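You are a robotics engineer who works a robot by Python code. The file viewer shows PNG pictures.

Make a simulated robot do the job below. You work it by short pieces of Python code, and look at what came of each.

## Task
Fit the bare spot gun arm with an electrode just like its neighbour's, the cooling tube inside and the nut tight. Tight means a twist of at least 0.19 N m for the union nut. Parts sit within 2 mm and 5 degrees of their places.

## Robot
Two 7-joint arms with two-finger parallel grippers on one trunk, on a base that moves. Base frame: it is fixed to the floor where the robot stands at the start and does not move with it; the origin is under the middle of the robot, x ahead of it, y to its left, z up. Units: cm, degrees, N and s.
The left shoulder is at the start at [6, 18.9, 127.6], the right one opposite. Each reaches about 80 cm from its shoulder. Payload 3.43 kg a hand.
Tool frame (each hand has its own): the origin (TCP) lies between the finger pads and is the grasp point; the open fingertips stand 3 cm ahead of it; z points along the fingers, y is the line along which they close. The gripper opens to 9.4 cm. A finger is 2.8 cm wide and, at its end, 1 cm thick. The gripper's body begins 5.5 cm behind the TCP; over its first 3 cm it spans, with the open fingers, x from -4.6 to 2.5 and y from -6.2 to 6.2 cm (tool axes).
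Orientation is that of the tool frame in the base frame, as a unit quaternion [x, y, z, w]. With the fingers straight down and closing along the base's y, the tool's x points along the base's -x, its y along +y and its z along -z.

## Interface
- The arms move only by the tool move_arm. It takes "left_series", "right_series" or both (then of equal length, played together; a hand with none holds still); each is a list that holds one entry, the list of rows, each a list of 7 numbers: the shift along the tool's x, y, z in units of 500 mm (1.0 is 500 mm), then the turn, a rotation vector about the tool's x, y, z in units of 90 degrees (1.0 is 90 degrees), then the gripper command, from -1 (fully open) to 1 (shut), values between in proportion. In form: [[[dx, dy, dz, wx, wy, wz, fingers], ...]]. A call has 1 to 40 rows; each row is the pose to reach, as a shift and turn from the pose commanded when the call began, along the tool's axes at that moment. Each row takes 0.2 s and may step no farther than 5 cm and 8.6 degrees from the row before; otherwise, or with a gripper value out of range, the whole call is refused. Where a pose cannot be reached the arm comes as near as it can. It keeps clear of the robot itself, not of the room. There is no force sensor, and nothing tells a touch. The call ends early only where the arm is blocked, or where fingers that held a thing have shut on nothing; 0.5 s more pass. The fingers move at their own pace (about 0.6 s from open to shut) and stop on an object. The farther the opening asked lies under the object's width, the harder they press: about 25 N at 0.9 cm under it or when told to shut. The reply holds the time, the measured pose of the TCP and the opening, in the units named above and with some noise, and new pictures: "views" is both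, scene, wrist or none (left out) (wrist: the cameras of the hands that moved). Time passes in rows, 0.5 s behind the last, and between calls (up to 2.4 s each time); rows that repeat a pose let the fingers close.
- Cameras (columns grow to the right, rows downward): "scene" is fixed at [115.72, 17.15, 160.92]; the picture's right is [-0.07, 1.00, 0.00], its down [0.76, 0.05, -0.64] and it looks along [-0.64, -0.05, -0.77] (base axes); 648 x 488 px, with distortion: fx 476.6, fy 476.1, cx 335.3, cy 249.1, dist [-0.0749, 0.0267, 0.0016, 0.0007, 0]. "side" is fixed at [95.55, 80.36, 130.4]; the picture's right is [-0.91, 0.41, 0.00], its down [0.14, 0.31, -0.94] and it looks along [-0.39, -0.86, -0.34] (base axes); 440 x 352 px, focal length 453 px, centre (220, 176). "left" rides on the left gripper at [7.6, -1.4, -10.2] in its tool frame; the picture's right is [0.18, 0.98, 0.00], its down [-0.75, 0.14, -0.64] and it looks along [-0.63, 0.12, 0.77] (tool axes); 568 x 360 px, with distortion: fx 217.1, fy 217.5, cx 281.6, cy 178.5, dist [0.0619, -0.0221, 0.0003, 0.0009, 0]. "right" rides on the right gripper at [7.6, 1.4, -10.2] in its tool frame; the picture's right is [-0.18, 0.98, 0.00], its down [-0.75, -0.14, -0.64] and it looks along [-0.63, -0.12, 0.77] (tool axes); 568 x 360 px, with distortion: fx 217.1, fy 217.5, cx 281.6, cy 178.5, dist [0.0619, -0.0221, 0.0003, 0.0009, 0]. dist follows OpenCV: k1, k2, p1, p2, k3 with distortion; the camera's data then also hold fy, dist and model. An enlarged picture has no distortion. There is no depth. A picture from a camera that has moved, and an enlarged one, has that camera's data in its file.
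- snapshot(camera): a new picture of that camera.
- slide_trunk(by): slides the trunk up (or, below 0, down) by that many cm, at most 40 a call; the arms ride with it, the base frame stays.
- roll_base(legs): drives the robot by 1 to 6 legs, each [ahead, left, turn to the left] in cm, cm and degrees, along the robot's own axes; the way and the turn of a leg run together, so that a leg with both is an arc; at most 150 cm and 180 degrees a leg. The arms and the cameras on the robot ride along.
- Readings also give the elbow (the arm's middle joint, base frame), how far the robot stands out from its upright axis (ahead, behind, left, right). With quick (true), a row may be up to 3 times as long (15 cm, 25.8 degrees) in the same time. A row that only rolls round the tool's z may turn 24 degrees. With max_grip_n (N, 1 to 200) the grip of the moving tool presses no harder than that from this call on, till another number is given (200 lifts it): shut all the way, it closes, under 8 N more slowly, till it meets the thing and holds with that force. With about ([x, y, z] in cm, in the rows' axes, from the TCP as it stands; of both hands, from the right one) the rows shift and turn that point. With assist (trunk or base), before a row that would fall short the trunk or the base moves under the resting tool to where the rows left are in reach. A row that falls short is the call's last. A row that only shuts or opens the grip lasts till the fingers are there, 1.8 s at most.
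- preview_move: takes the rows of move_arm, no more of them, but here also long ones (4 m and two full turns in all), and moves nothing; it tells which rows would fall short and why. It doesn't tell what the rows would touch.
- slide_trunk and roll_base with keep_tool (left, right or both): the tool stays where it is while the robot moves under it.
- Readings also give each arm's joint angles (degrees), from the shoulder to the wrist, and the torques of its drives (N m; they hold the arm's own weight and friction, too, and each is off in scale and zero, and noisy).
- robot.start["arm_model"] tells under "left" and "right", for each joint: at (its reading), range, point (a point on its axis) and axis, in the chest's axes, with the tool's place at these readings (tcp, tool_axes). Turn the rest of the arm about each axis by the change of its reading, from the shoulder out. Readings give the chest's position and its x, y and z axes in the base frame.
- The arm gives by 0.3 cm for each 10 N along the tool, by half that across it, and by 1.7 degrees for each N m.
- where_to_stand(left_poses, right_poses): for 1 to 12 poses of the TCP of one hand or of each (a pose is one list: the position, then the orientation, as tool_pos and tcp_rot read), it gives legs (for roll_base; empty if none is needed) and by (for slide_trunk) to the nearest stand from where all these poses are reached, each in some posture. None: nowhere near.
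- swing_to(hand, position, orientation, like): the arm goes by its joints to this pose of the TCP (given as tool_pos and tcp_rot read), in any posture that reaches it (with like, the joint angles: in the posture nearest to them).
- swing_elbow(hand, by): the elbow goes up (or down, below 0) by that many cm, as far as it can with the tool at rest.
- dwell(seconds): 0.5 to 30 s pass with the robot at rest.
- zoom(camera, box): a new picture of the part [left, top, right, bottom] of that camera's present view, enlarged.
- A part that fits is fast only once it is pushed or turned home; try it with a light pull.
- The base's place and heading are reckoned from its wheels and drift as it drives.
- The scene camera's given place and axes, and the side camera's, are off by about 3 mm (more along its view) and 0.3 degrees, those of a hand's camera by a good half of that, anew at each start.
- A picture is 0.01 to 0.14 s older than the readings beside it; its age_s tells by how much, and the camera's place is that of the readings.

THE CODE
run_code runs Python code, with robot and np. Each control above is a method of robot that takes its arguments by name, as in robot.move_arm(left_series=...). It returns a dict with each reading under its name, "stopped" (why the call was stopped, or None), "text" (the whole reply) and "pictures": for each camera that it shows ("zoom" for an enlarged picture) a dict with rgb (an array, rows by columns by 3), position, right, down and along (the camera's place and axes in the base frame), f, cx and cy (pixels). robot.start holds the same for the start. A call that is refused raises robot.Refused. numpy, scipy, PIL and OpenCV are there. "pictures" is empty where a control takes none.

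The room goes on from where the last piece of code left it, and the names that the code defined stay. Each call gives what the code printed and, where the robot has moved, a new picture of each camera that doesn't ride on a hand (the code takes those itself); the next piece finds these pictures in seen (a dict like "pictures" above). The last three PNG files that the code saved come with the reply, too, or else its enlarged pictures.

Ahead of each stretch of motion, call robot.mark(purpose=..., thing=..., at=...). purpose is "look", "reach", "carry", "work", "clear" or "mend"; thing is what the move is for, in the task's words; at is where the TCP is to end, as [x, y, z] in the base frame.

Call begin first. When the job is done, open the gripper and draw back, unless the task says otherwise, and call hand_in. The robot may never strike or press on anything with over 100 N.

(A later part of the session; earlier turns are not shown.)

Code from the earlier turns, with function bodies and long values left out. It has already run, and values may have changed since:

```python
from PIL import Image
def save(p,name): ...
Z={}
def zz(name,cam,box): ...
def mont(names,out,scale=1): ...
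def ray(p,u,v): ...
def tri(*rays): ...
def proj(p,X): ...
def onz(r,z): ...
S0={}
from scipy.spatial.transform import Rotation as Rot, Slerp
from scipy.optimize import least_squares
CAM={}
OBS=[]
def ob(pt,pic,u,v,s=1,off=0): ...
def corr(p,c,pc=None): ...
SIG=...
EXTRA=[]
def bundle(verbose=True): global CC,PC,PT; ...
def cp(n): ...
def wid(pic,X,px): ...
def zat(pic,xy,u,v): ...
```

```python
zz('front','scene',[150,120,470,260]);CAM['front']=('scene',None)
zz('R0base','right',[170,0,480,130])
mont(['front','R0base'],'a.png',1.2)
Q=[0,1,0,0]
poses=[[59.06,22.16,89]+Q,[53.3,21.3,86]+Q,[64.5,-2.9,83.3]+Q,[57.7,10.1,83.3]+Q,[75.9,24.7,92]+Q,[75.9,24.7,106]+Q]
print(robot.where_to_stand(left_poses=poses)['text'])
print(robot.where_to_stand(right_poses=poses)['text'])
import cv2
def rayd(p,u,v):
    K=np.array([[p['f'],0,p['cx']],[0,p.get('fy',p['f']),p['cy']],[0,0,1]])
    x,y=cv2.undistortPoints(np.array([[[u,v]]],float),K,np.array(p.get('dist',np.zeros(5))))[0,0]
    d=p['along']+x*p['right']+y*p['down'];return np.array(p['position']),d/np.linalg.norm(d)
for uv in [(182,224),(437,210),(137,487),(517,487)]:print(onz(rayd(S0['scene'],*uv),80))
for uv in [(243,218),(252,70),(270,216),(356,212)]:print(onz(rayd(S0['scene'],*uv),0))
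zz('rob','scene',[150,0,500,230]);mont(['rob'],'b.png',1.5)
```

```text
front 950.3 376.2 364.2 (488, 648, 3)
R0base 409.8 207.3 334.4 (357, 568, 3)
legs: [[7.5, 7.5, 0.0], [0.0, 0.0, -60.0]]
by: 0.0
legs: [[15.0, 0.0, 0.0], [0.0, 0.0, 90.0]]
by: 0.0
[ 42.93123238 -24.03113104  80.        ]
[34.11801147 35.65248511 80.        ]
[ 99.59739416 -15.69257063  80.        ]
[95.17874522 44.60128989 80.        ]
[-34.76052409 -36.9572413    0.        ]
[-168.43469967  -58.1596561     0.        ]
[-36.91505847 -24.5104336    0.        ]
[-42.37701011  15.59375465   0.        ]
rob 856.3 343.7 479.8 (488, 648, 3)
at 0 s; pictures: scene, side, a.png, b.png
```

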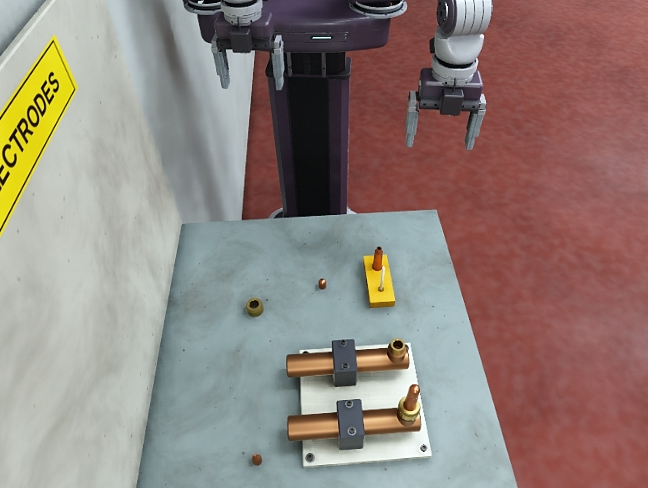

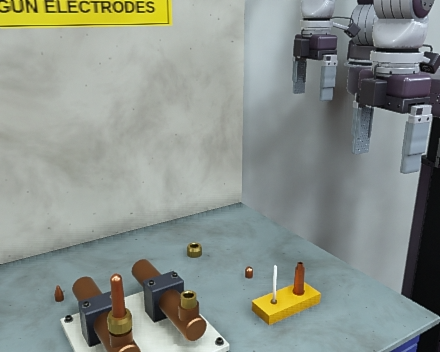

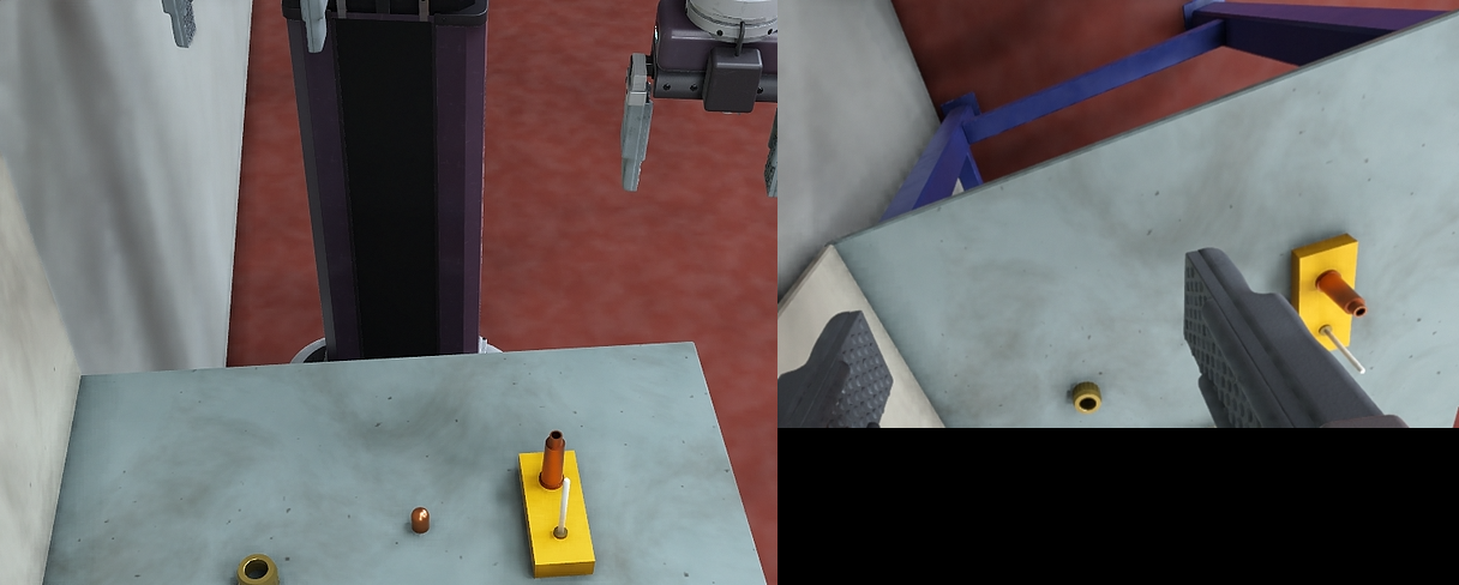

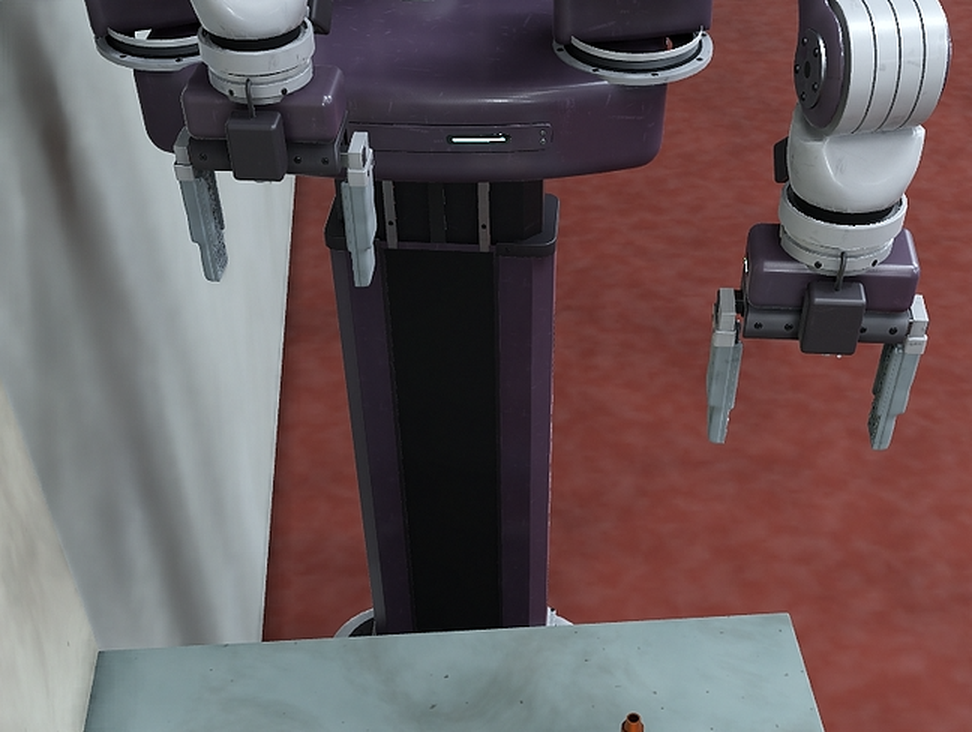

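```python
th=np.radians(-40);D=np.array([10,14.5])
c,s=np.cos(-th/2),np.sin(-th/2)
al=np.array([[c,-s],[s,c]])@D/(np.sin(th/2)/(th/2))
print(al)
robot.mark(purpose="reach",thing="cooling tube",at=[59.06,22.16,89.5])
r=robot.roll_base(legs=[[float(al[0]),float(al[1]),-40]])
print(r['text']);LAST=r
```

```text
[ 4.52905059 17.39689136]
t: 6.2
left_tool_pos: [62.75, 14.02, 111.92]
left_tcp_rot: [0.279, 0.96, 0.0, -0.001]
left_opening: 9.4
left_joint angles: [16.4, 32.8, 6.8, 100.2, 0.0, 40.2, -16.4]
left_joint torques: [0.06, -12.35, -8.24, -3.78, -0.03, 0.05, 0.03]
left_elbow: [42.76, 19.81, 151.07]
right_tool_pos: [34.39, -9.67, 115.56]
right_tcp_rot: [0.279, 0.96, -0.001, -0.002]
right_opening: 9.4
right_joint angles: [-26.7, 11.3, 14.9, 117.6, 0.0, 36.2, 26.8]
right_joint torques: [-0.31, -8.23, -7.84, -3.98, 0.19, 0.04, 0.1]
right_elbow: [15.37, -8.08, 156.09]
trunk travel left (down, up): [-84.8, 14.2]
robot x, y, heading: [7.42, 12.56, -32.3]
stands out: [51.0, 26.4, 36.9, 27.6]
chest position: [7.7, 12.73, 127.61]
chest axes: [[0.8441, -0.5363, -0.0015], [0.5363, 0.8441, -0.0007], [0.0017, -0.0002, 1.0]]
stopped in leg 1: the robot was blocked (the scanner: something stands in the base's way); the commanded pose is now the measured one
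at 6 s; pictures: scene, side
```

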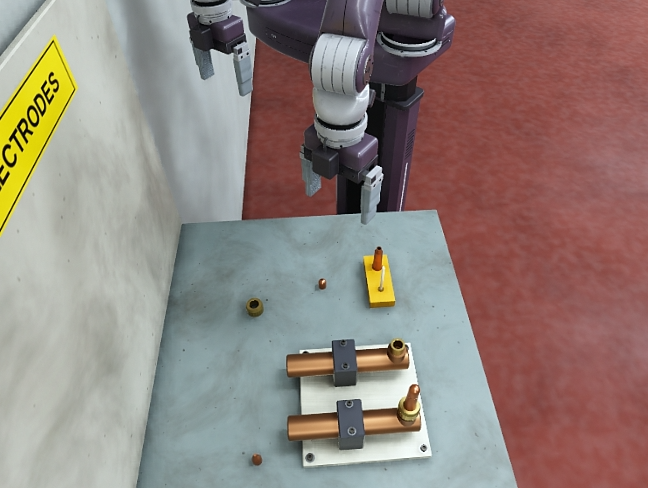

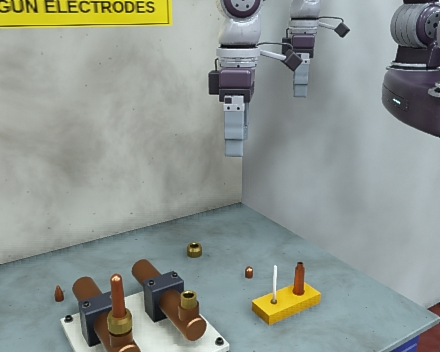

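```python
def Rz(yaw): return Rot.from_euler('z',yaw,degrees=True)*Rot.from_quat([0,1,0,0])
def pose(r,h='left'): return np.array(r[h+'_tool_pos'],float),Rot.from_quat(r[h+'_tcp_rot'])
def row(P0,R0,P,R,g):
    return [float(v) for v in list(R0.inv().apply(np.array(P)-P0)/50)+list((R0.inv()*R).as_rotvec()/(np.pi/2))+[g]]
P0,R0=pose(LAST)
wp=[[59.06,22.16,98],[59.06,22.16,88],[59.06,22.16,100],[75.9,24.7,101],[75.9,24.7,92],[75.9,24.7,105],[53.3,21.3,100],[53.3,21.3,86],[53.3,21.3,100],[64.5,-2.9,95],[64.5,-2.9,83.2],[64.5,-2.9,95],[57.7,10.1,83.2]]
print(robot.preview_move(left_series=[[row(P0,R0,w,Rz(0),-1) for w in wp]])['text'])
print(robot.where_to_stand(left_poses=poses)['text'])
AM=robot.start['arm_model']['left']
def fk(q):
    T=np.eye(4);axs=[];pts=[]
    for i in range(7):
        a=np.array(AM['axis'][i]);a=a/np.linalg.norm(a);p=np.array(AM['point'][i])
        axs.append(T[:3,:3]@a);pts.append(T[:3,:3]@p+T[:3,3])
        R=Rot.from_rotvec(a*np.radians(q[i]-AM['at'][i])).as_matrix();M=np.eye(4);M[:3,:3]=R;M[:3,3]=p-R@p;T=T@M
    return T[:3,:3]@AM['tcp']+T[:3,3],T[:3,:3]@np.array(AM['tool_axes']).T,np.array(axs),np.array(pts)
def ik(P,R,r,dz=0):
    C=np.array(r['chest axes']).T;o=np.array(r['chest position'])+[0,0,dz]
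    lo,hi=np.array(AM['range']).T
    def f(q):
        p,M,_,_=fk(q);return np.r_[C@p+o-P,30*(Rot.from_matrix(C@M)*R.inv()).as_rotvec(),0.05/(q-lo+.1)**.5,0.05/(hi-q+.1)**.5]
    s=least_squares(f,r['left_joint angles'],bounds=(lo,hi));return s.x.round(1),np.abs(s.fun[:6]).max().round(3)
for w in wp:print(w,ik(np.array(w),Rz(0),LAST))
r=robot.snapshot(camera='left');Image.fromarray(r['pictures']['left']['rgb']).resize((1136,720),Image.LANCZOS).save('a.png')
```

```text
every row is in reach
legs: [[0.0, 0.0, -30.0]]
by: 0.0
[59.06, 22.16, 98] (array([27.2, 36.8, 30. , 96.5,  0. , 16.6,  5.2]), np.float64(0.0))
[59.06, 22.16, 88] (array([27.2, 54. , 31.7, 85.4,  0. ,  8.9,  5.2]), np.float64(0.0))
[59.06, 22.16, 100] (array([27.2, 33.8, 29.1, 98.4,  0. , 18.8,  5.2]), np.float64(0.0))
[75.9, 24.7, 101] (array([31.6, 68.2, -2.1, 65.4, -0. , 48.5,  0.8]), np.float64(0.0))
[75.9, 24.7, 92] (array([31.6, 79.5,  2.3, 53.8, -0. , 44.4,  0.8]), np.float64(0.0))
[75.9, 24.7, 105] (array([31.6, 65.9, -7.6, 69.9, -0. , 51.8,  0.8]), np.float64(0.0))
[53.3, 21.3, 100] (array([ 24.7,  26.3,  34.9, 108.4,   0. ,  10.3,   7.8]), np.float64(0.0))
[53.3, 21.3, 86] (array([24.7, 53.2, 36.8, 92.4, -0.1, -2.4,  7.8]), np.float64(0.0))
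[53.3, 21.3, 100] (array([ 24.7,  26.3,  34.9, 108.4,   0. ,  10.3,   7.8]), np.float64(0.0))
[64.5, -2.9, 95] (array([-1.7, 66.4, 10.2, 64.3, -0. , 39.1, 34.2]), np.float64(0.0))
[64.5, -2.9, 83.2] (array([-1.7, 88.5,  7.1, 46.9, -0. , 37.5, 34.2]), np.float64(0.0))
[64.5, -2.9, 95] (array([-1.7, 66.4, 10.2, 64.3, -0. , 39.1, 34.2]), np.float64(0.0))
[57.7, 10.1, 83.2] (array([ 8.7, 65.1, 29.2, 75.3,  0. , 10.4, 23.7]), np.float64(0.0))
at 6 s; pictures: scene, side, a.png
```

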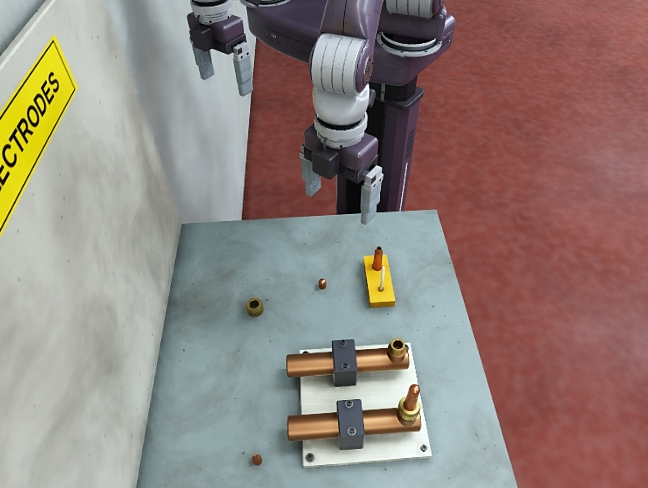

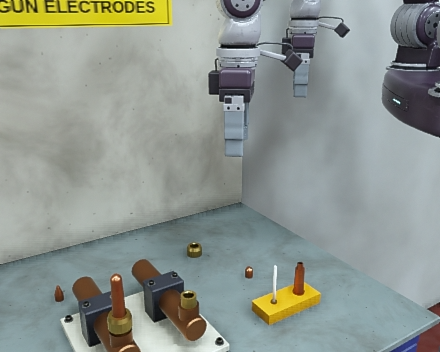

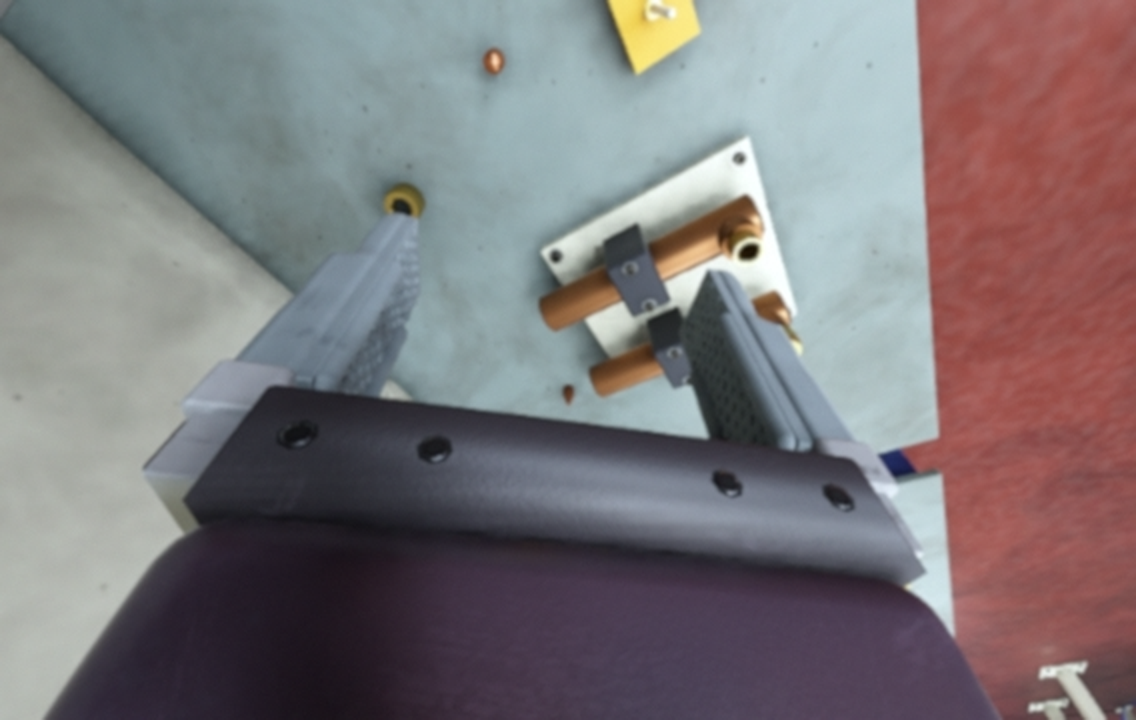

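```python
HP={'L0':pose(robot.start),'L1':pose(LAST)}
def zc(name,cam,box,pid=None):
    r=robot.zoom(camera=cam,box=[int(round(b)) for b in box]);Z[name]=r['pictures']['zoom'];CAM[name]=(cam,pid if cam in('left','right') else None);return Z[name]
zc('L1a','left',[260,60,410,165],'L1');zc('L1b','left',[180,0,360,114],'L1')
mont(['L1a'],'a.png',2);mont(['L1b'],'b.png',2)
zc('h1','scene',[290,135,400,228]);zc('h1s','side',[190,85,280,160]);mont(['h1','h1s'],'c.png',1.4)
```

```text
at 6 s; pictures: a.png, b.png, c.png
```

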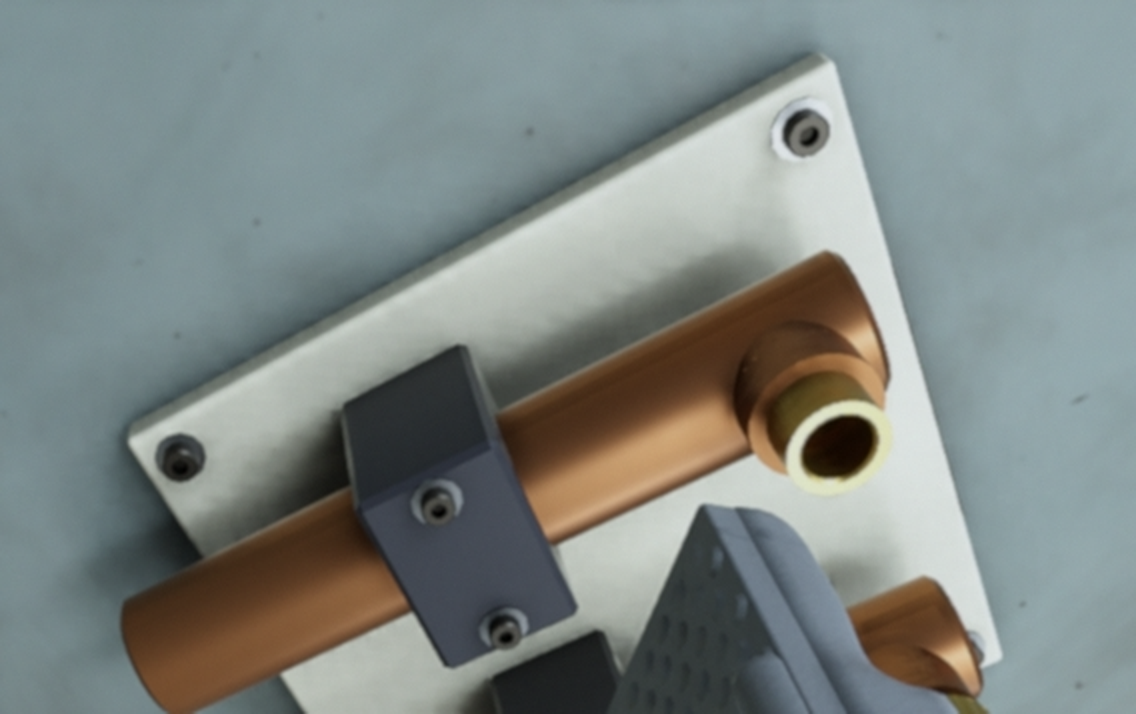

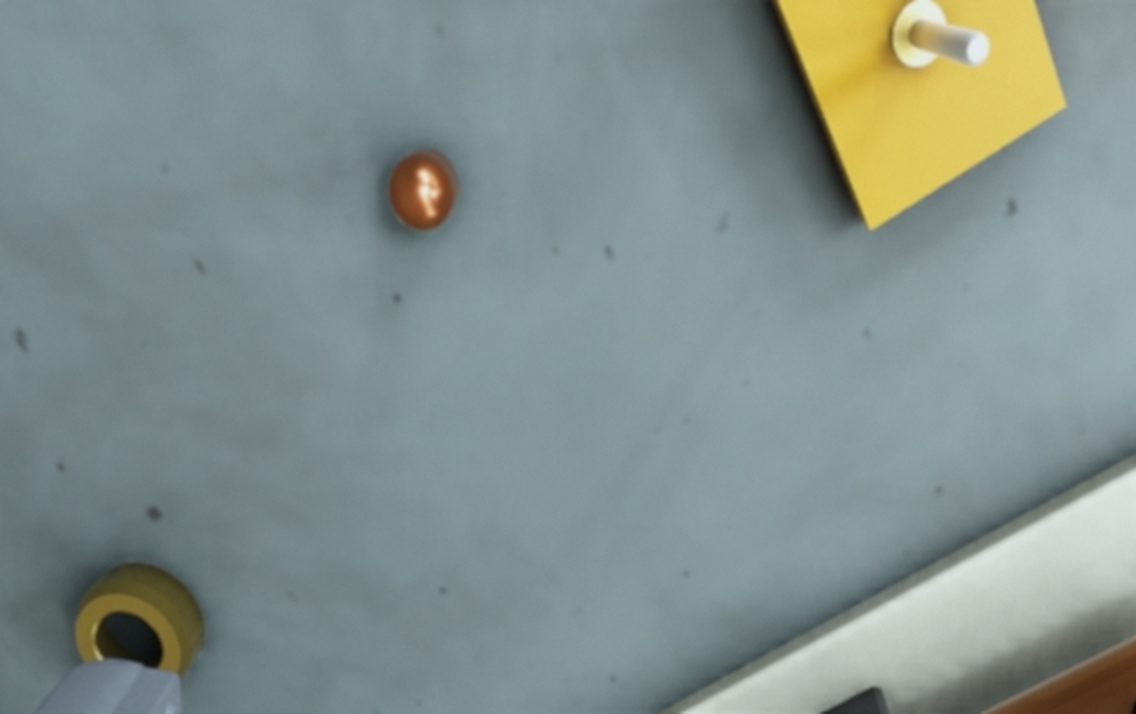

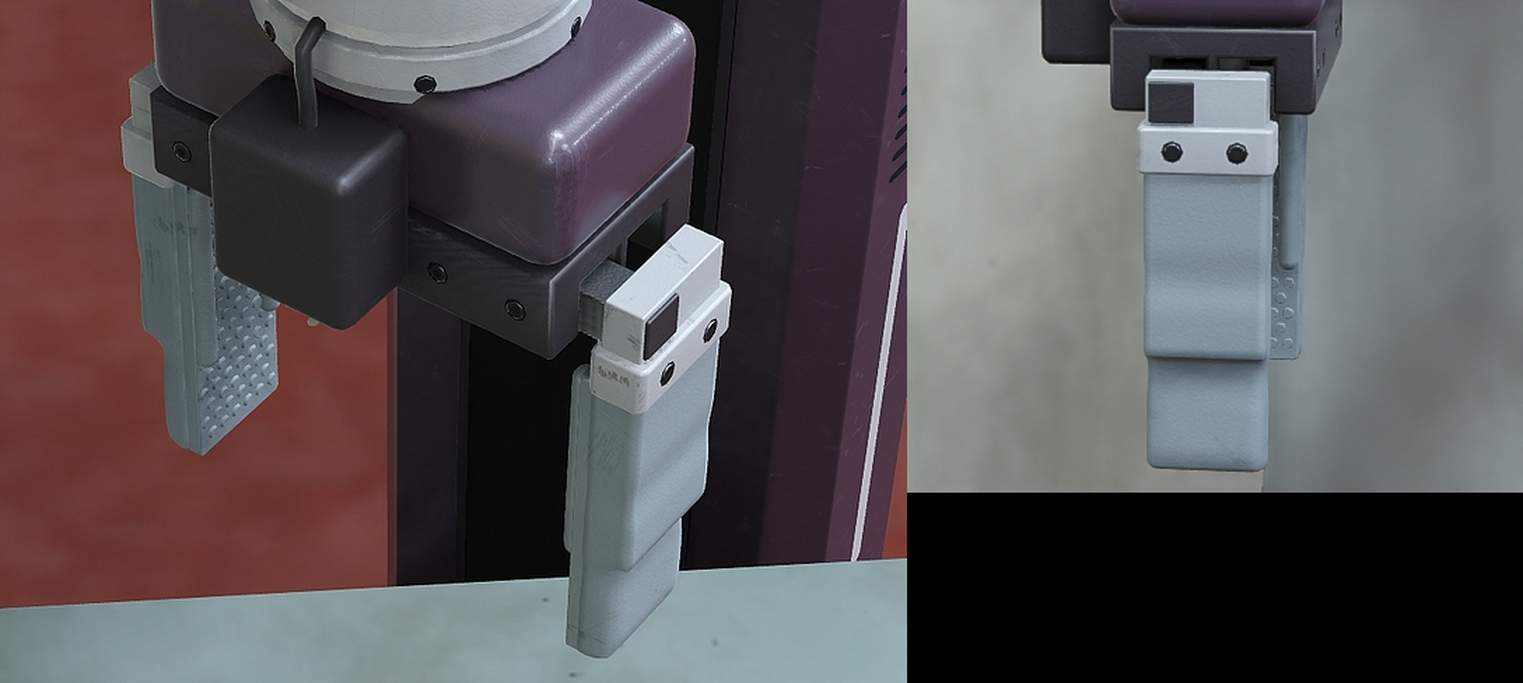

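```python
ob('sock','L1a',839,446,2);ob('bolt1','L1a',438.5,509.5,2);ob('bolt2','L1a',506.5,635,2)
ob('tube','L1b',978,49,2);ob('collar','L1b',921,34.5,2);ob('rFL','L1b',1067,105,2);ob('rFR','L1b',871,230.5,2);ob('cap','L1b',421.5,191,2);ob('spot1','L1b',153.5,513.5,2);ob('nut','L1b',128,642,2)
ob('pb1','L1a',809,134.5,2);ob('pb1','c',410,314)
ob('pb2','L1a',180,463,2);ob('pb2','R0nut',1265,347,1.3,568)
ob('spot2','L1b',397,298,2);ob('spot2','cap1',201,358);ob('spot2','L0nut',1267,212,1.3,568)
ob('spot3','L1b',608.5,252,2);ob('spot3','cap1',527.5,431)
TOBS=[]
def tob(pt,pic,pid,u,v,s=1,off=0): TOBS.append((pt,pic,pid,(u+0.5)/s-0.5-off,(v+0.5)/s-0.5))
tob('sA','h1','L1',668,373,1.4);tob('sB','h1','L1',711,329,1.4);tob('sA','h1s','L1',1171.5,152.5,1.4,648);tob('sB','h1s','L1',1237,153.5,1.4,648)
tob('sA','lhs','L0',1321,182,1.3,648);tob('sB','lhs','L0',1358.5,177.5,1.3,648)
tob('f1','h1','L1',181.5,152,1.4);tob('f3','h1','L1',437.5,272.5,1.4);tob('f4','h1','L1',515.5,309.5,1.4)
tob('f1','lh','L0',275.5,285,1.3);tob('f2','lh','L0',351,287.5,1.3);tob('f4','lh','L0',614.5,297.5,1.3)
tob('tA','h1','L1',203,456,1.4);tob('tB','h1','L1',278,389,1.4);tob('tB','h1s','L1',1297,359,1.4,648);tob('tA','lhs','L0',1025,339,1.3,648);tob('tB','lhs','L0',1087,332,1.3,648)
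T0={'sA':[-.75,6.3,-4],'sB':[.75,6.3,-4],'f1':[-2.3,-4.5,-6.5],'f2':[-2.3,-2.5,-6.5],'f3':[-2.3,2.5,-6.5],'f4':[-2.3,4.5,-6.5],'tA':[-1.4,-4.7,3],'tB':[1.4,-4.7,3]}
OLD=('L0','R0')
def drift(d,o,R):
    M=Rot.from_euler('z',d[2],degrees=True).as_matrix();c=np.array([60,20,0.])
    return M@(o-c)+c+[d[0],d[1],0],M@R
def hand(pid,pc,d):
    P,R=HP[pid];R=Rot.from_rotvec(np.radians(pc[3:])).as_matrix()@R.as_matrix();P=P+pc[:3]
    return drift(d,P,R) if pid in OLD else (P,R)
HP['R0']=pose(robot.start,'right')
def camc(n,cc,pcs,d):
    p=Z[n];cam,pid=CAM[n];q=corr(p,cc[cam]);o=q['position'];R=np.stack([q['right'],q['down'],q['along']],1)
    if pid in pcs:
        pc=pcs[pid];M=Rot.from_rotvec(np.radians(pc[3:])).as_matrix();P=HP[pid][0];o=M@(o-P)+P+pc[:3];R=M@R
    if cam in('scene','side') or pid in OLD:o,R=drift(d,o,R)
    q.update(position=o,right=R[:,0],down=R[:,1],along=R[:,2]);return q
def bundle(verbose=True):
    global CC,PC,PT,TP,DR
    cams=list(SIG);poses=sorted({CAM[o[1]][1] for o in OBS if CAM[o[1]][1]}|{o[2] for o in TOBS});pts=sorted({o[0] for o in OBS});tps=sorted({o[0] for o in TOBS})
    x0=[np.zeros(3+6*len(cams)+6*len(poses))]
    for n in pts: x0.append(tri(*[ray(Z[o[1]],o[2],o[3]) for o in OBS if o[0]==n])[0])
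    for n in tps: x0.append(np.array(T0[n],float))
    x0=np.concatenate(x0)
    def un(x):
        d=x[:3];k=3
        cc={c:x[k+6*i:k+6*i+6] for i,c in enumerate(cams)};k+=6*len(cams)
        pc={c:x[k+6*i:k+6*i+6] for i,c in enumerate(poses)};k+=6*len(poses)
        pt={c:x[k+3*i:k+3*i+3] for i,c in enumerate(pts)};k+=3*len(pts)
        tp={c:x[k+3*i:k+3*i+3] for i,c in enumerate(tps)}
        return d,cc,pc,pt,tp
    def f(x):
        d,cc,pc,pt,tp=un(x);r=[];cache={}
        def C(pic):
            if pic not in cache: cache[pic]=camc(pic,cc,pc,d)
            return cache[pic]
        for n,pic,u,v in OBS: r+=list(proj(C(pic),pt[n])-[u,v])
        for n,pic,pid,u,v in TOBS:
            P,R=hand(pid,pc[pid],d);r+=list(proj(C(pic),P+R@tp[n])-[u,v])
        for c in cams:r+=list(cc[c]/SIG[c])
        for c in poses:r+=list(pc[c]/[.04,.04,.04,.12,.12,.12])
        r+=list(d/[2,2,2])
        for e in EXTRA: r+=list(e(cc,pc,pt))
        for a,b,m in [('sA','sB',[-1,1,1]),('tA','tB',[-1,1,1]),('f1','f4',[1,-1,1]),('f2','f3',[1,-1,1]),('g1','g4',[1,-1,1]),('g2','g3',[1,-1,1])]:
            if a in tp and b in tp:r+=list((tp[a]-tp[b]*m)/.015)
        r+=[(tp['tA'][2]-3)/.05,(tp['tA'][1]+4.7)/.1]
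        return np.array(r)
    s=least_squares(f,x0,loss='soft_l1',f_scale=2,x_scale='jac',max_nfev=40)
    DR,CC,PC,PT,TP=un(s.x)
    cov=np.linalg.inv(s.jac.T@s.jac);sd=un(np.sqrt(np.diag(cov)))[3]
    if verbose:
        print('drift',DR.round(2))
        for D in (CC,PC,TP):
            for c in D:print(c,D[c].round(2))
        for c in PT:print(c,PT[c].round(2),sd[c].round(2))
        A=OBS+TOBS;rr=s.fun[:2*len(A)].reshape(-1,2)
        print('rms',rr.std(),[(o[0],o[1],e.round(1)) for o,e in zip(A,rr) if np.linalg.norm(e)>2])
bundle()
def cp(n): return camc(n,CC,PC,DR)
```

```text
drift [ 0.16 -0.08 -0.5 ]
scene [ 0.1  -0.02 -0.37  0.27 -0.05  0.06]
side [ 0.09  0.01 -0.21 -0.04 -0.09  0.11]
left [ 0.09  0.17  0.03 -0.09 -0.01  0.05]
right [ 0.07 -0.09  0.2   0.13  0.03  0.11]
L0 [-0.   -0.01 -0.01  0.05  0.06 -0.01]
L1 [-0.    0.    0.02 -0.06 -0.08  0.  ]
R0 [ 0.    0.   -0.01  0.05  0.04 -0.04]
f1 [-2.46 -3.94 -6.45]
f2 [-2.48 -2.18 -6.47]
f3 [-2.48  2.18 -6.47]
f4 [-2.46  3.94 -6.45]
sA [-0.76  6.33 -4.89]
sB [ 0.76  6.32 -4.89]
tA [-1.36 -4.78  3.  ]
tB [ 1.36 -4.78  3.  ]
bolt1 [75.18 15.39 88.14] [0.09 0.08 0.11]
bolt2 [79.55 16.02 88.15] [0.09 0.09 0.11]
bolt4 [90.43 17.5  88.14] [0.12 0.11 0.11]
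cap [57.8  10.23 81.39] [0.08 0.08 0.13]
cap2 [93.64  2.35 83.  ] [0.14 0.12 0.13]
collar [59.3  22.3  82.25] [0.08 0.09 0.12]
model [87.01 26.12 96.44] [0.11 0.11 0.1 ]
nut [64.48 -2.88 82.04] [0.09 0.09 0.13]
pb1 [71.97 26.89 81.89] [0.1  0.1  0.13]
pb2 [74.51  8.46 81.79] [0.14 0.09 0.19]
rBL [50.06 23.55 81.97] [0.09 0.1  0.12]
rBR [50.74 18.59 81.97] [0.09 0.09 0.12]
rFL [61.93 25.18 81.96] [0.08 0.09 0.12]
rFR [62.61 20.22 81.96] [0.08 0.08 0.12]
shank [53.54 21.5  88.07] [0.08 0.08 0.1 ]
sock [76.12 24.63 89.89] [0.09 0.09 0.1 ]
spot1 [61.96 -0.89 79.97] [0.09 0.09 0.14]
spot2 [59.75  8.3  79.98] [0.08 0.08 0.14]
spot3 [60.89 13.93 79.97] [0.08 0.08 0.14]
tube [59.28 22.27 89.38] [0.07 0.08 0.1 ]
rms 0.4334839838882203 []
at 6 s; pictures: none, as the robot has not moved
```

```python
from scipy.interpolate import PchipInterpolator
CMD=[*pose(LAST),-1.0];LOG=[]
def G(w): return float(np.clip(1-2*w/9.4,-1,1))
def send(poses,quiet=False,**kw):
    global LAST
    P0,R0,_=CMD
    rows=[row(P0,R0,P,R,g) for P,R,g in poses]
    r=robot.move_arm(left_series=[rows],**kw);LAST=r
    CMD[:]=[np.array(poses[-1][0],float),poses[-1][1],poses[-1][2]]
    P,R=pose(r);e=P-CMD[0];er=np.degrees((R*CMD[1].inv()).as_rotvec())
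    LOG.append((r['t'],CMD[0].copy(),e,er,r))
    if not quiet: print('t',r['t'],'pos',P,'err',e.round(2),'rot err',er.round(2),'open',r['left_opening'],'\n  q',r['left_joint angles'],'tau',r['left_joint torques'],'chest z',r['chest position'][2])
    if r['stopped']:
        print('STOPPED',r['stopped'],r['text']);CMD[0],CMD[1]=P,R
    return r
def path(wps,R1=None,g=None,v=14.,w=35.,gspan=(0,1),rnd=3.0,nmin=2):
    """smooth path through corner-rounded waypoints; v cm/s mean"""
    P0,R0,g0=CMD
    R1=R0 if R1 is None else R1; g=g0 if g is None else g
    pts=[P0]+[np.array(p,float) for p in wps];dense=[pts[0]]
    for i in range(1,len(pts)-1):
        a,b,c=pts[i-1:i+2];la,lc=np.linalg.norm(a-b),np.linalg.norm(c-b)
        ra,rc=min(rnd,la/2),min(rnd,lc/2);A=b+(a-b)/la*ra;C=b+(c-b)/lc*rc
        dense+=[(1-t)**2*A+2*t*(1-t)*b+t*t*C for t in np.linspace(0,1,12)]
    dense=np.array(dense+[pts[-1]]);s=np.r_[0,np.cumsum(np.linalg.norm(np.diff(dense,axis=0),axis=1)+1e-9)]
    rv=(R0.inv()*R1).as_rotvec()
    n=int(min(40,max(nmin,np.ceil(s[-1]/v/.2),np.ceil(np.degrees(np.linalg.norm(rv))*1.5/8.3))))
    out=[]
    for k in range(1,n+1):
        t=k/n;u=t*t*(3-2*t)
        P=np.array([np.interp(u*s[-1],s,dense[:,j]) for j in range(3)])
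        out.append((P,R0*Rot.from_rotvec(rv*u),g0+(g-g0)*float(np.clip((t-gspan[0])/(gspan[1]-gspan[0]),0,1))))
    return out
def projd(p,X):
    d=np.array(X,float)-p['position'];c=np.array([[d@p['right'],d@p['down'],d@p['along']]])
    K=np.array([[p['f'],0,p['cx']],[0,p.get('fy',p['f']),p['cy']],[0,0,1]])
    return cv2.projectPoints(c,np.zeros(3),np.zeros(3),K,np.array(p.get('dist',np.zeros(5))))[0][0,0]
def look(name,cam,X,wpx,pid=None):
    p=robot.snapshot(camera=cam)['pictures'][cam] if cam in('left','right') else S0[cam]
    u,v=projd(p,X);H,W=p['rgb'].shape[:2];h=wpx*H/W
    l=np.clip(u-wpx/2,0,W-wpx);t=np.clip(v-h/2,0,H-h)
    return zc(name,cam,[l,t,l+wpx,t+h],pid)
YAW=-10
robot.mark(purpose="reach",thing="cooling tube",at=[59.29,22.28,88.7])
send(path([[59.29,22.28,99],[59.29,22.28,93.6]],Rz(YAW),G(3.6),v=12))
HP['L2']=pose(LAST)
look('L2a','left',[58.5,22.3,86],220,'L2');mont(['L2a'],'a.png',2)
look('h2','scene',[59.3,22.3,94],110);look('h2s','side',[59.3,22.3,94],100);mont(['h2','h2s'],'b.png',1.4)
```

```text
t 8.8 pos [59.14 22.2  93.82] err [-0.15 -0.08  0.22] rot err [-0.23  0.02 -0.1 ] open 3.61 
  q [27.5, 48.9, 20.6, 99.9, 0.8, 10.5, -5.8] tau [-0.22, -13.19, -6.97, -1.53, -0.02, 0.02, 0.05] chest z 127.61
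at 9 s; pictures: scene, side, a.png, b.png
```

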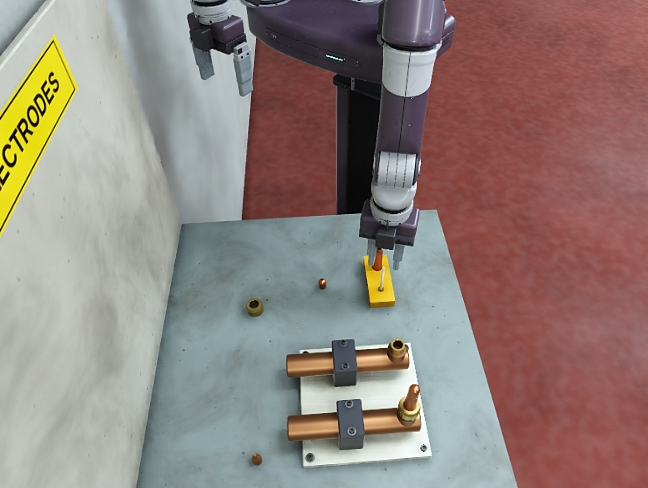

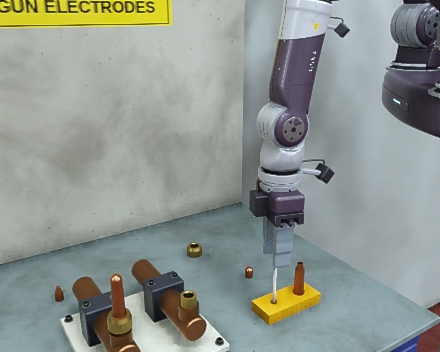

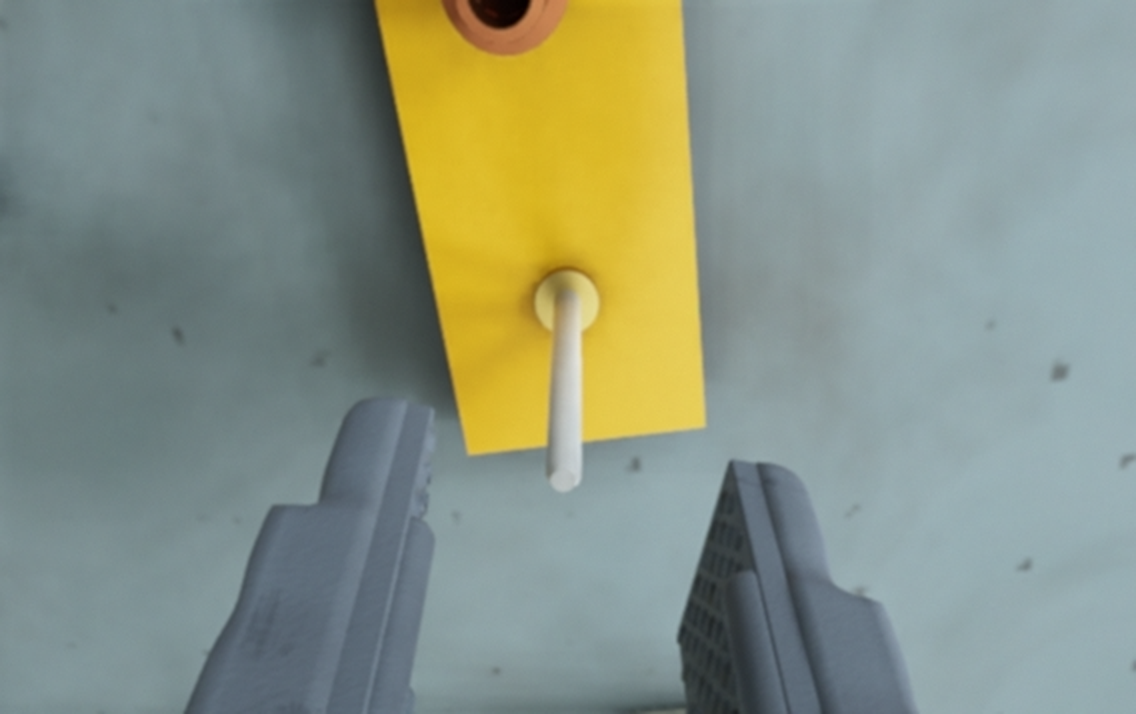

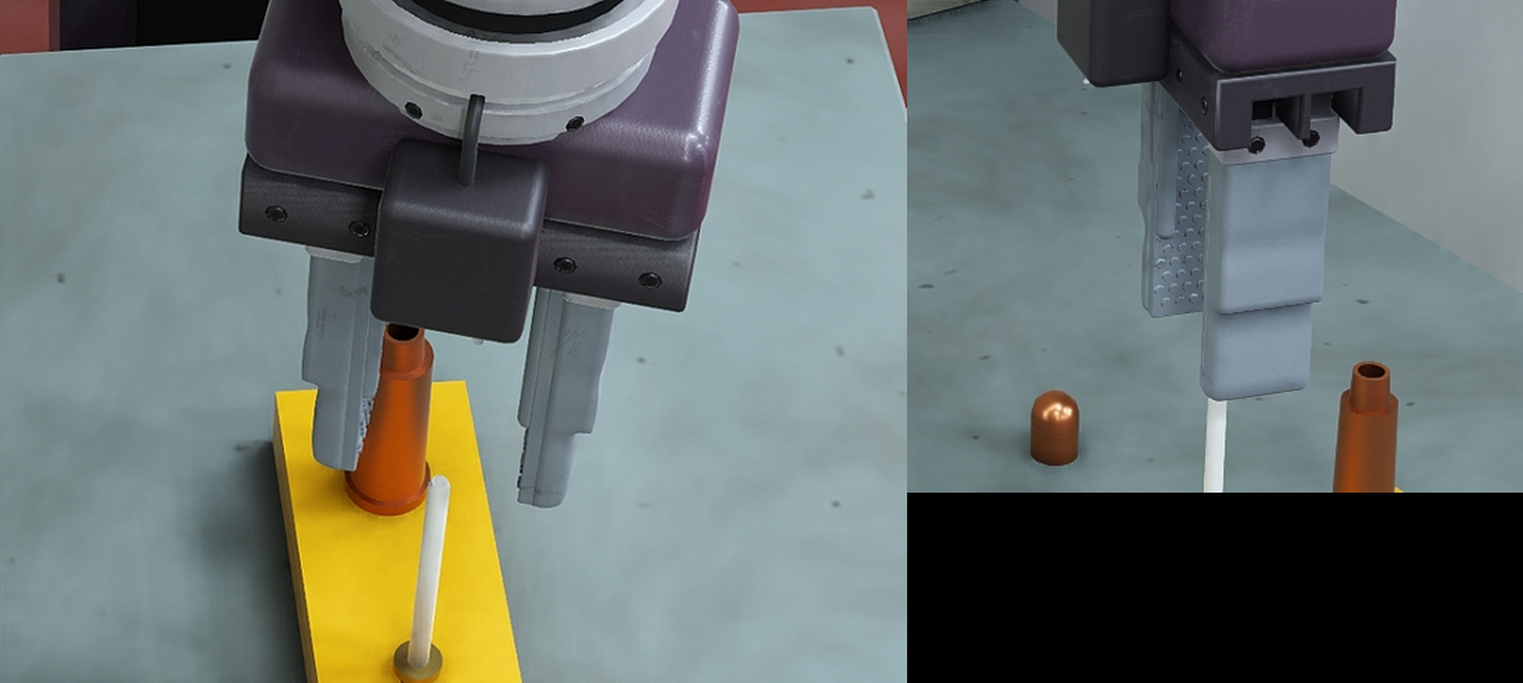

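```python
# tool pose from the hand camera's data
_p=Z['L2a'];_P,_R=HP['L2']
CR=_R.inv()*Rot.from_matrix(np.stack([_p['right'],_p['down'],_p['along']],1));CO=_R.inv().apply(_p['position']-_P);print(CO,CR.as_matrix().round(4))
for n,pid in [('L1a','L1'),('L0rack','L0')]:
    _p=Z[n];_P,_R=HP[pid];print(_R.inv().apply(_p['position']-_P),np.degrees((CR.inv()*_R.inv()*Rot.from_matrix(np.stack([_p['right'],_p['down'],_p['along']],1))).as_rotvec()))
def now():
    p=robot.snapshot(camera='left')['pictures']['left'];R=Rot.from_matrix(np.stack([p['right'],p['down'],p['along']],1))*CR.inv()
    return p['position']-R.apply(CO),R
P,R=now();print(P,np.degrees((R*CMD[1].inv()).as_rotvec()))
look('L2b','left',[58.5,22.3,86],220,'L2');look('h2b','scene',[59.3,22.3,94],110)
def shift(a,b,box):
    l,t,r_,b_=box;A=cv2.cvtColor(Z[a]['rgb'][t:b_,l:r_],cv2.COLOR_RGB2GRAY).astype(np.float32);B=cv2.cvtColor(Z[b]['rgb'][t:b_,l:r_],cv2.COLOR_RGB2GRAY).astype(np.float32)
    M=np.eye(2,3,dtype=np.float32);cc,M=cv2.findTransformECC(A,B,M,cv2.MOTION_TRANSLATION);return M[:,2],cc
print(shift('L2a','L2b',[220,100,360,230]),Z['L2a']['cx'],Z['L2b']['cx'],Z['L2a']['cy'],Z['L2b']['cy']);print(shift('h2','h2b',[180,60,480,200]))
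```

```text
[  7.72088945  -1.32493304 -10.19752021] [[ 0.1866 -0.7533 -0.6307]
 [ 0.9824  0.1424  0.1206]
 [-0.0011 -0.6421  0.7666]]
[  7.79825671  -1.48536836 -10.22421015] [-0.01682618 -0.21220643  0.15715001]
[  7.64761741  -1.51556411 -10.1364892 ] [-0.17882289 -0.06154088 -0.0743864 ]
[59.14 22.2  93.82] [-0.22833813  0.019977   -0.0983328 ]
(array([-0.00093486, -0.00757729], dtype=float32), 0.9998789696483086) 285.7 285.7 363.0 363.0
(array([ 0.00086428, -0.00409948], dtype=float32), 0.9999496871303728)
at 9 s; pictures: 059_zoom.png, 060_zoom.png
```

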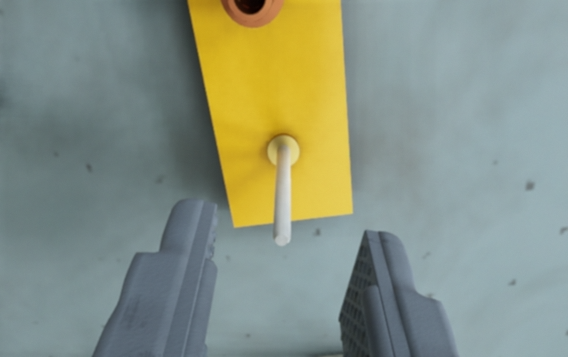

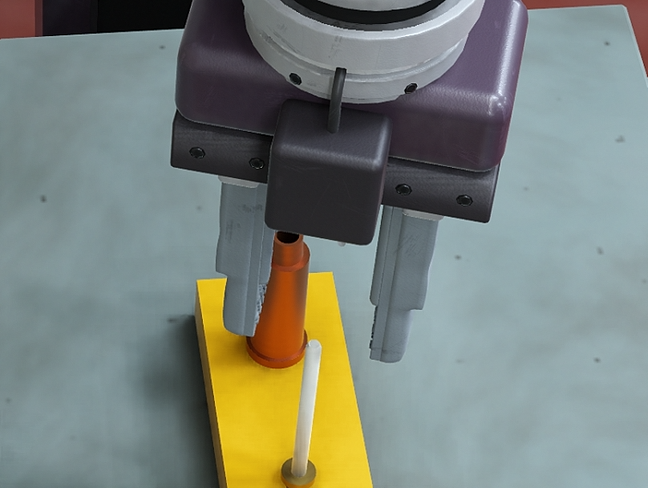

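```python
CO=np.array([7.64,-1.44,-10.2]);CR=Rot.from_matrix(np.array([[0.185,0.9827,0],[-0.7538,0.1419,-0.6415],[-0.6305,0.1187,0.767]]).T)
def campose(p):
    R=Rot.from_matrix(np.stack([p['right'],p['down'],p['along']],1))*CR.inv();return p['position']-R.apply(CO),R
for n,pid in [('L2a','L2'),('L1a','L1'),('L0rack','L0')]:
    P,R=campose(Z[n]);print(pid,P.round(2),(P-HP[pid][0]).round(2),np.degrees((R*HP[pid][1].inv()).as_rotvec()).round(2),R.apply([0,0,1]).round(4));HP[pid]=(P,R)
ob('tube','L2a',563.5,480,2);ob('collar','L2a',567,302,2);ob('rFL','L2a',706,427.5,2);ob('rFR','L2a',468,455.5,2);ob('spot3','L2a',178.5,335,2)
ob('spot4','L2a',634,465,2);ob('spot4','L1b',1011.5,207,2);ob('spot4','L0rack',429,408.5,1.3)
tob('f1','h2','L2',275.5,214,1.4);tob('f2','h2','L2',359.5,228.5,1.4);tob('f3','h2','L2',565,265,1.4);tob('f4','h2','L2',650.5,280,1.4)
tob('f3','h2s','L2',1179,75,1.4,648);tob('f4','h2s','L2',1204.5,105,1.4,648)
bundle()
def intool(pid,X):
    P,R=hand(pid,PC.get(pid,np.zeros(6)),DR);return R.T@(np.array(X)-P)
def toolpt(pid,X):
    P,R=hand(pid,PC.get(pid,np.zeros(6)),DR);return P+np.array(X)@R.T
print('tube in tool',intool('L2',PT['tube']),intool('L2',PT['collar']))
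for y in(-1,1):print(proj(cp('L2a'),toolpt('L2',[1.36,y*1.88,3]))*2+.5,proj(cp('h2'),toolpt('L2',[-1.36,y*1.88,3]))*1.4+.2)
```

```text
L2 [59.09 22.35 93.82] [-0.05  0.15  0.  ] [ 0.06 -0.04  0.1 ] [ 4.0e-04 -2.9e-03 -1.0e+00]
L1 [ 62.59  14.04 111.95] [-0.16  0.02  0.03] [-0.02 -0.05 -0.16] [-1.e-03  2.e-04 -1.e+00]
L0 [ 45.92  30.61 111.92] [ 0.03 -0.06 -0.03] [ 0.01 -0.22  0.11] [-1.0e-04 -1.9e-03 -1.0e+00]
drift [ 0.05  0.   -0.54]
scene [ 0.09 -0.08 -0.28  0.25 -0.09  0.13]
side [ 0.08  0.07 -0.07  0.02 -0.07  0.16]
left [ 0.06  0.14 -0.01 -0.04 -0.03  0.06]
right [ 0.04 -0.08  0.2   0.12  0.01  0.1 ]
L0 [ 0.   -0.01  0.01  0.02 -0.01  0.  ]
L1 [-0.01  0.01  0.   -0.06 -0.01  0.01]
L2 [ 0.01 -0.01 -0.01  0.06  0.01 -0.01]
R0 [ 0.    0.   -0.01  0.04  0.04 -0.04]
f1 [-2.44 -3.94 -6.41]
f2 [-2.44 -2.16 -6.43]
f3 [-2.44  2.16 -6.43]
f4 [-2.43  3.94 -6.42]
sA [-0.76  6.33 -4.88]
sB [ 0.76  6.33 -4.88]
tA [-1.36 -4.76  3.  ]
tB [ 1.36 -4.76  3.  ]
bolt1 [75.02 15.38 88.18] [0.06 0.06 0.09]
bolt2 [79.38 16.01 88.18] [0.07 0.07 0.09]
bolt4 [90.26 17.47 88.18] [0.08 0.09 0.09]
cap [57.66 10.23 81.44] [0.06 0.06 0.09]
cap2 [93.45  2.32 83.06] [0.1 0.1 0.1]
collar [59.16 22.3  82.27] [0.06 0.05 0.09]
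model [86.85 26.1  96.46] [0.07 0.08 0.08]
nut [64.31 -2.86 82.11] [0.08 0.07 0.1 ]
pb1 [71.82 26.87 81.92] [0.07 0.07 0.11]
pb2 [74.35  8.46 81.84] [0.12 0.08 0.17]
rBL [49.93 23.55 82.  ] [0.07 0.06 0.09]
rBR [50.61 18.6  82.  ] [0.07 0.06 0.09]
rFL [61.8  25.17 82.  ] [0.06 0.06 0.09]
rFR [62.48 20.22 81.99] [0.06 0.05 0.09]
shank [53.41 21.51 88.09] [0.06 0.05 0.08]
sock [75.97 24.61 89.91] [0.06 0.06 0.08]
spot1 [61.8  -0.88 80.04] [0.08 0.07 0.1 ]
spot2 [59.6   8.31 80.03] [0.07 0.06 0.1 ]
spot3 [60.75 13.93 80.01] [0.06 0.06 0.1 ]
spot4 [63.7  23.86 80.01] [0.08 0.06 0.17]
tube [59.15 22.27 89.41] [0.05 0.05 0.08]
rms 0.3709076132828996 []
tube in tool [-0.06920789 -0.05197782  4.40987829] [-0.06809601 -0.01333753 11.54035267]
[438.50962425 406.84726941] [355.11289275 471.25474312]
[732.64114853 458.19651781] [518.17472521 501.64424579]
at 9 s; pictures: none, as the robot has not moved
```

```python
Pa,Ra=np.array([62.75,14.02,111.92]),Rot.from_quat([0.279,0.96,0.0,-0.001]);Pt,Rt=HP['L1']
dR=Rt*Ra.inv();CMD[0]=Pt+dR.apply(CMD[0]-Pa);CMD[1]=dR*CMD[1];print(CMD[0],CMD[1].apply([0,0,1]))
def rep(pid=None):
    P,R=campose(robot.snapshot(camera='left')['pictures']['left'])
    print('  cam-pose',P.round(2),'err',(P-CMD[0]).round(2),'rot',np.degrees((R*CMD[1].inv()).as_rotvec()).round(2))
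    if pid:HP[pid]=(P,R)
    return P,R
rep()
robot.mark(purpose="reach",thing="cooling tube",at=[59.15,22.27,88.8])
p=path([[59.17,22.27,88.7]],Rz(YAW),G(1.8),v=6)
p+=[(p[-1][0],p[-1][1],1.0)]
send(p);rep('L3')
look('L3a','left',[59.2,22.3,84],160,'L3');look('h3','scene',[59.3,22.3,86],70);look('h3s','side',[59.3,22.3,85],70);mont(['L3a','h3','h3s'],'a.png')
```

```text
[59.17379217 22.30420816 93.62583349] [ 9.28497408e-04 -4.10963551e-04 -9.99999485e-01]
  cam-pose [59.09 22.35 93.82] err [-0.09  0.05  0.2 ] rot [-0.14  0.03  0.16]
t 10.7 pos [59.17 22.23 88.65] err [ 0.   -0.04 -0.05] rot err [-0.08  0.35  0.13] open 0.37 
  q [27.5, 57.4, 21.7, 93.4, 1.4, 7.7, -6.3] tau [-0.01, -13.52, -6.82, -1.23, -0.03, 0.07, 0.02] chest z 127.61
  cam-pose [59.   22.24 88.72] err [-0.17 -0.03  0.02] rot [-0.19  0.21  0.09]
at 11 s; pictures: scene, side, a.png
```

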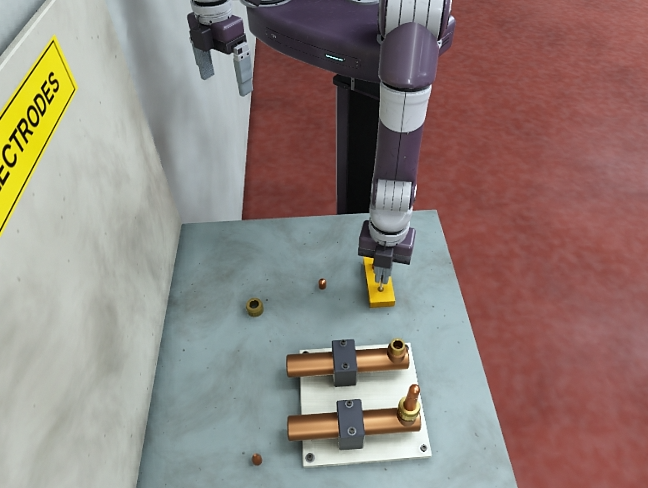

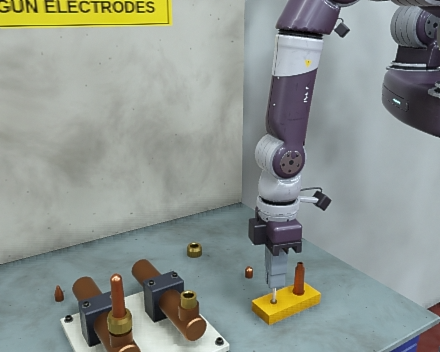

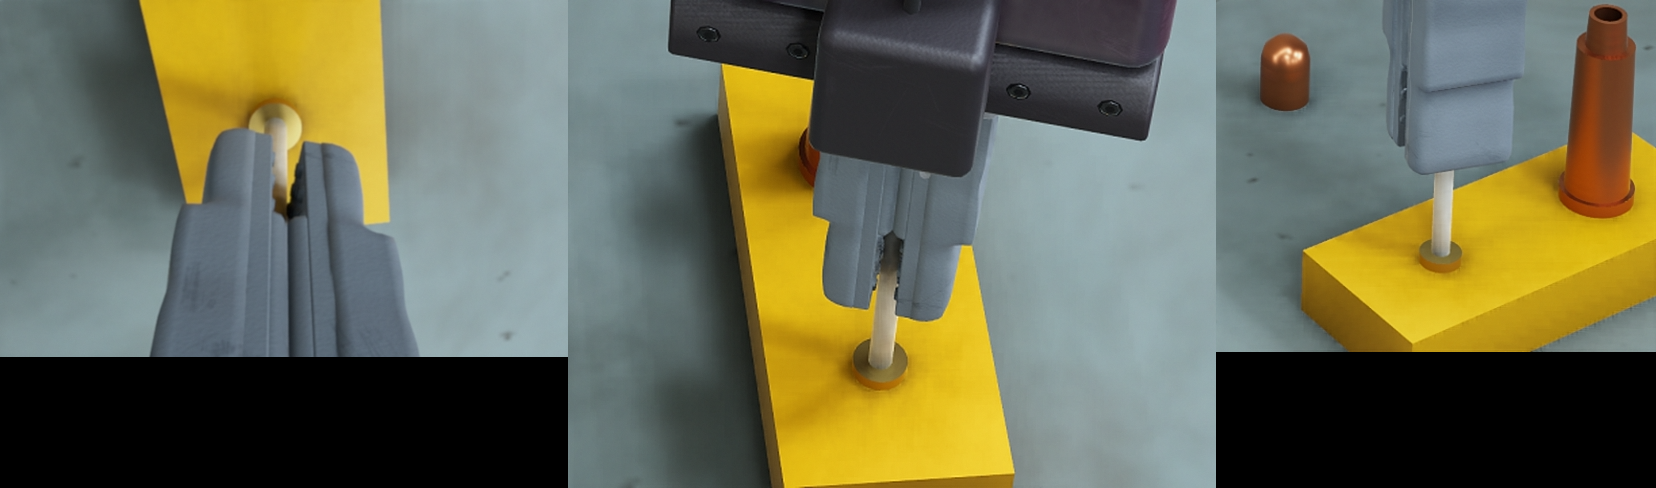

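```python
robot.mark(purpose="carry",thing="cooling tube",at=[75.9,24.62,94.5])
p=path([[59.17,22.27,101],[75.9,24.62,101],[75.9,24.62,99.4]],Rz(YAW),1.0,v=11,rnd=5)
send(p);rep('L4')
look('L4a','left',[75.97,24.61,91],130,'L4');look('h4','scene',[75.97,24.61,92],70);look('h4s','side',[75.97,24.61,92.5],73);mont(['h4','h4s'],'a.png',1.4);mont(['L4a'],'b.png',2)
```

```text
t 13.6 pos [75.83 24.55 99.5 ] err [-0.07 -0.07  0.1 ] rot err [-0.08  0.35  0.13] open 0.37 
  q [31.6, 67.3, 2.8, 62.4, 0.2, 47.7, -9.2] tau [0.11, -16.33, -9.73, -4.48, -0.01, 0.0, 0.03] chest z 127.64
  cam-pose [75.8  24.62 99.4 ] err [-0.1 -0.   0. ] rot [-0.17  0.27  0.1 ]
at 14 s; pictures: scene, side, a.png, b.png
```

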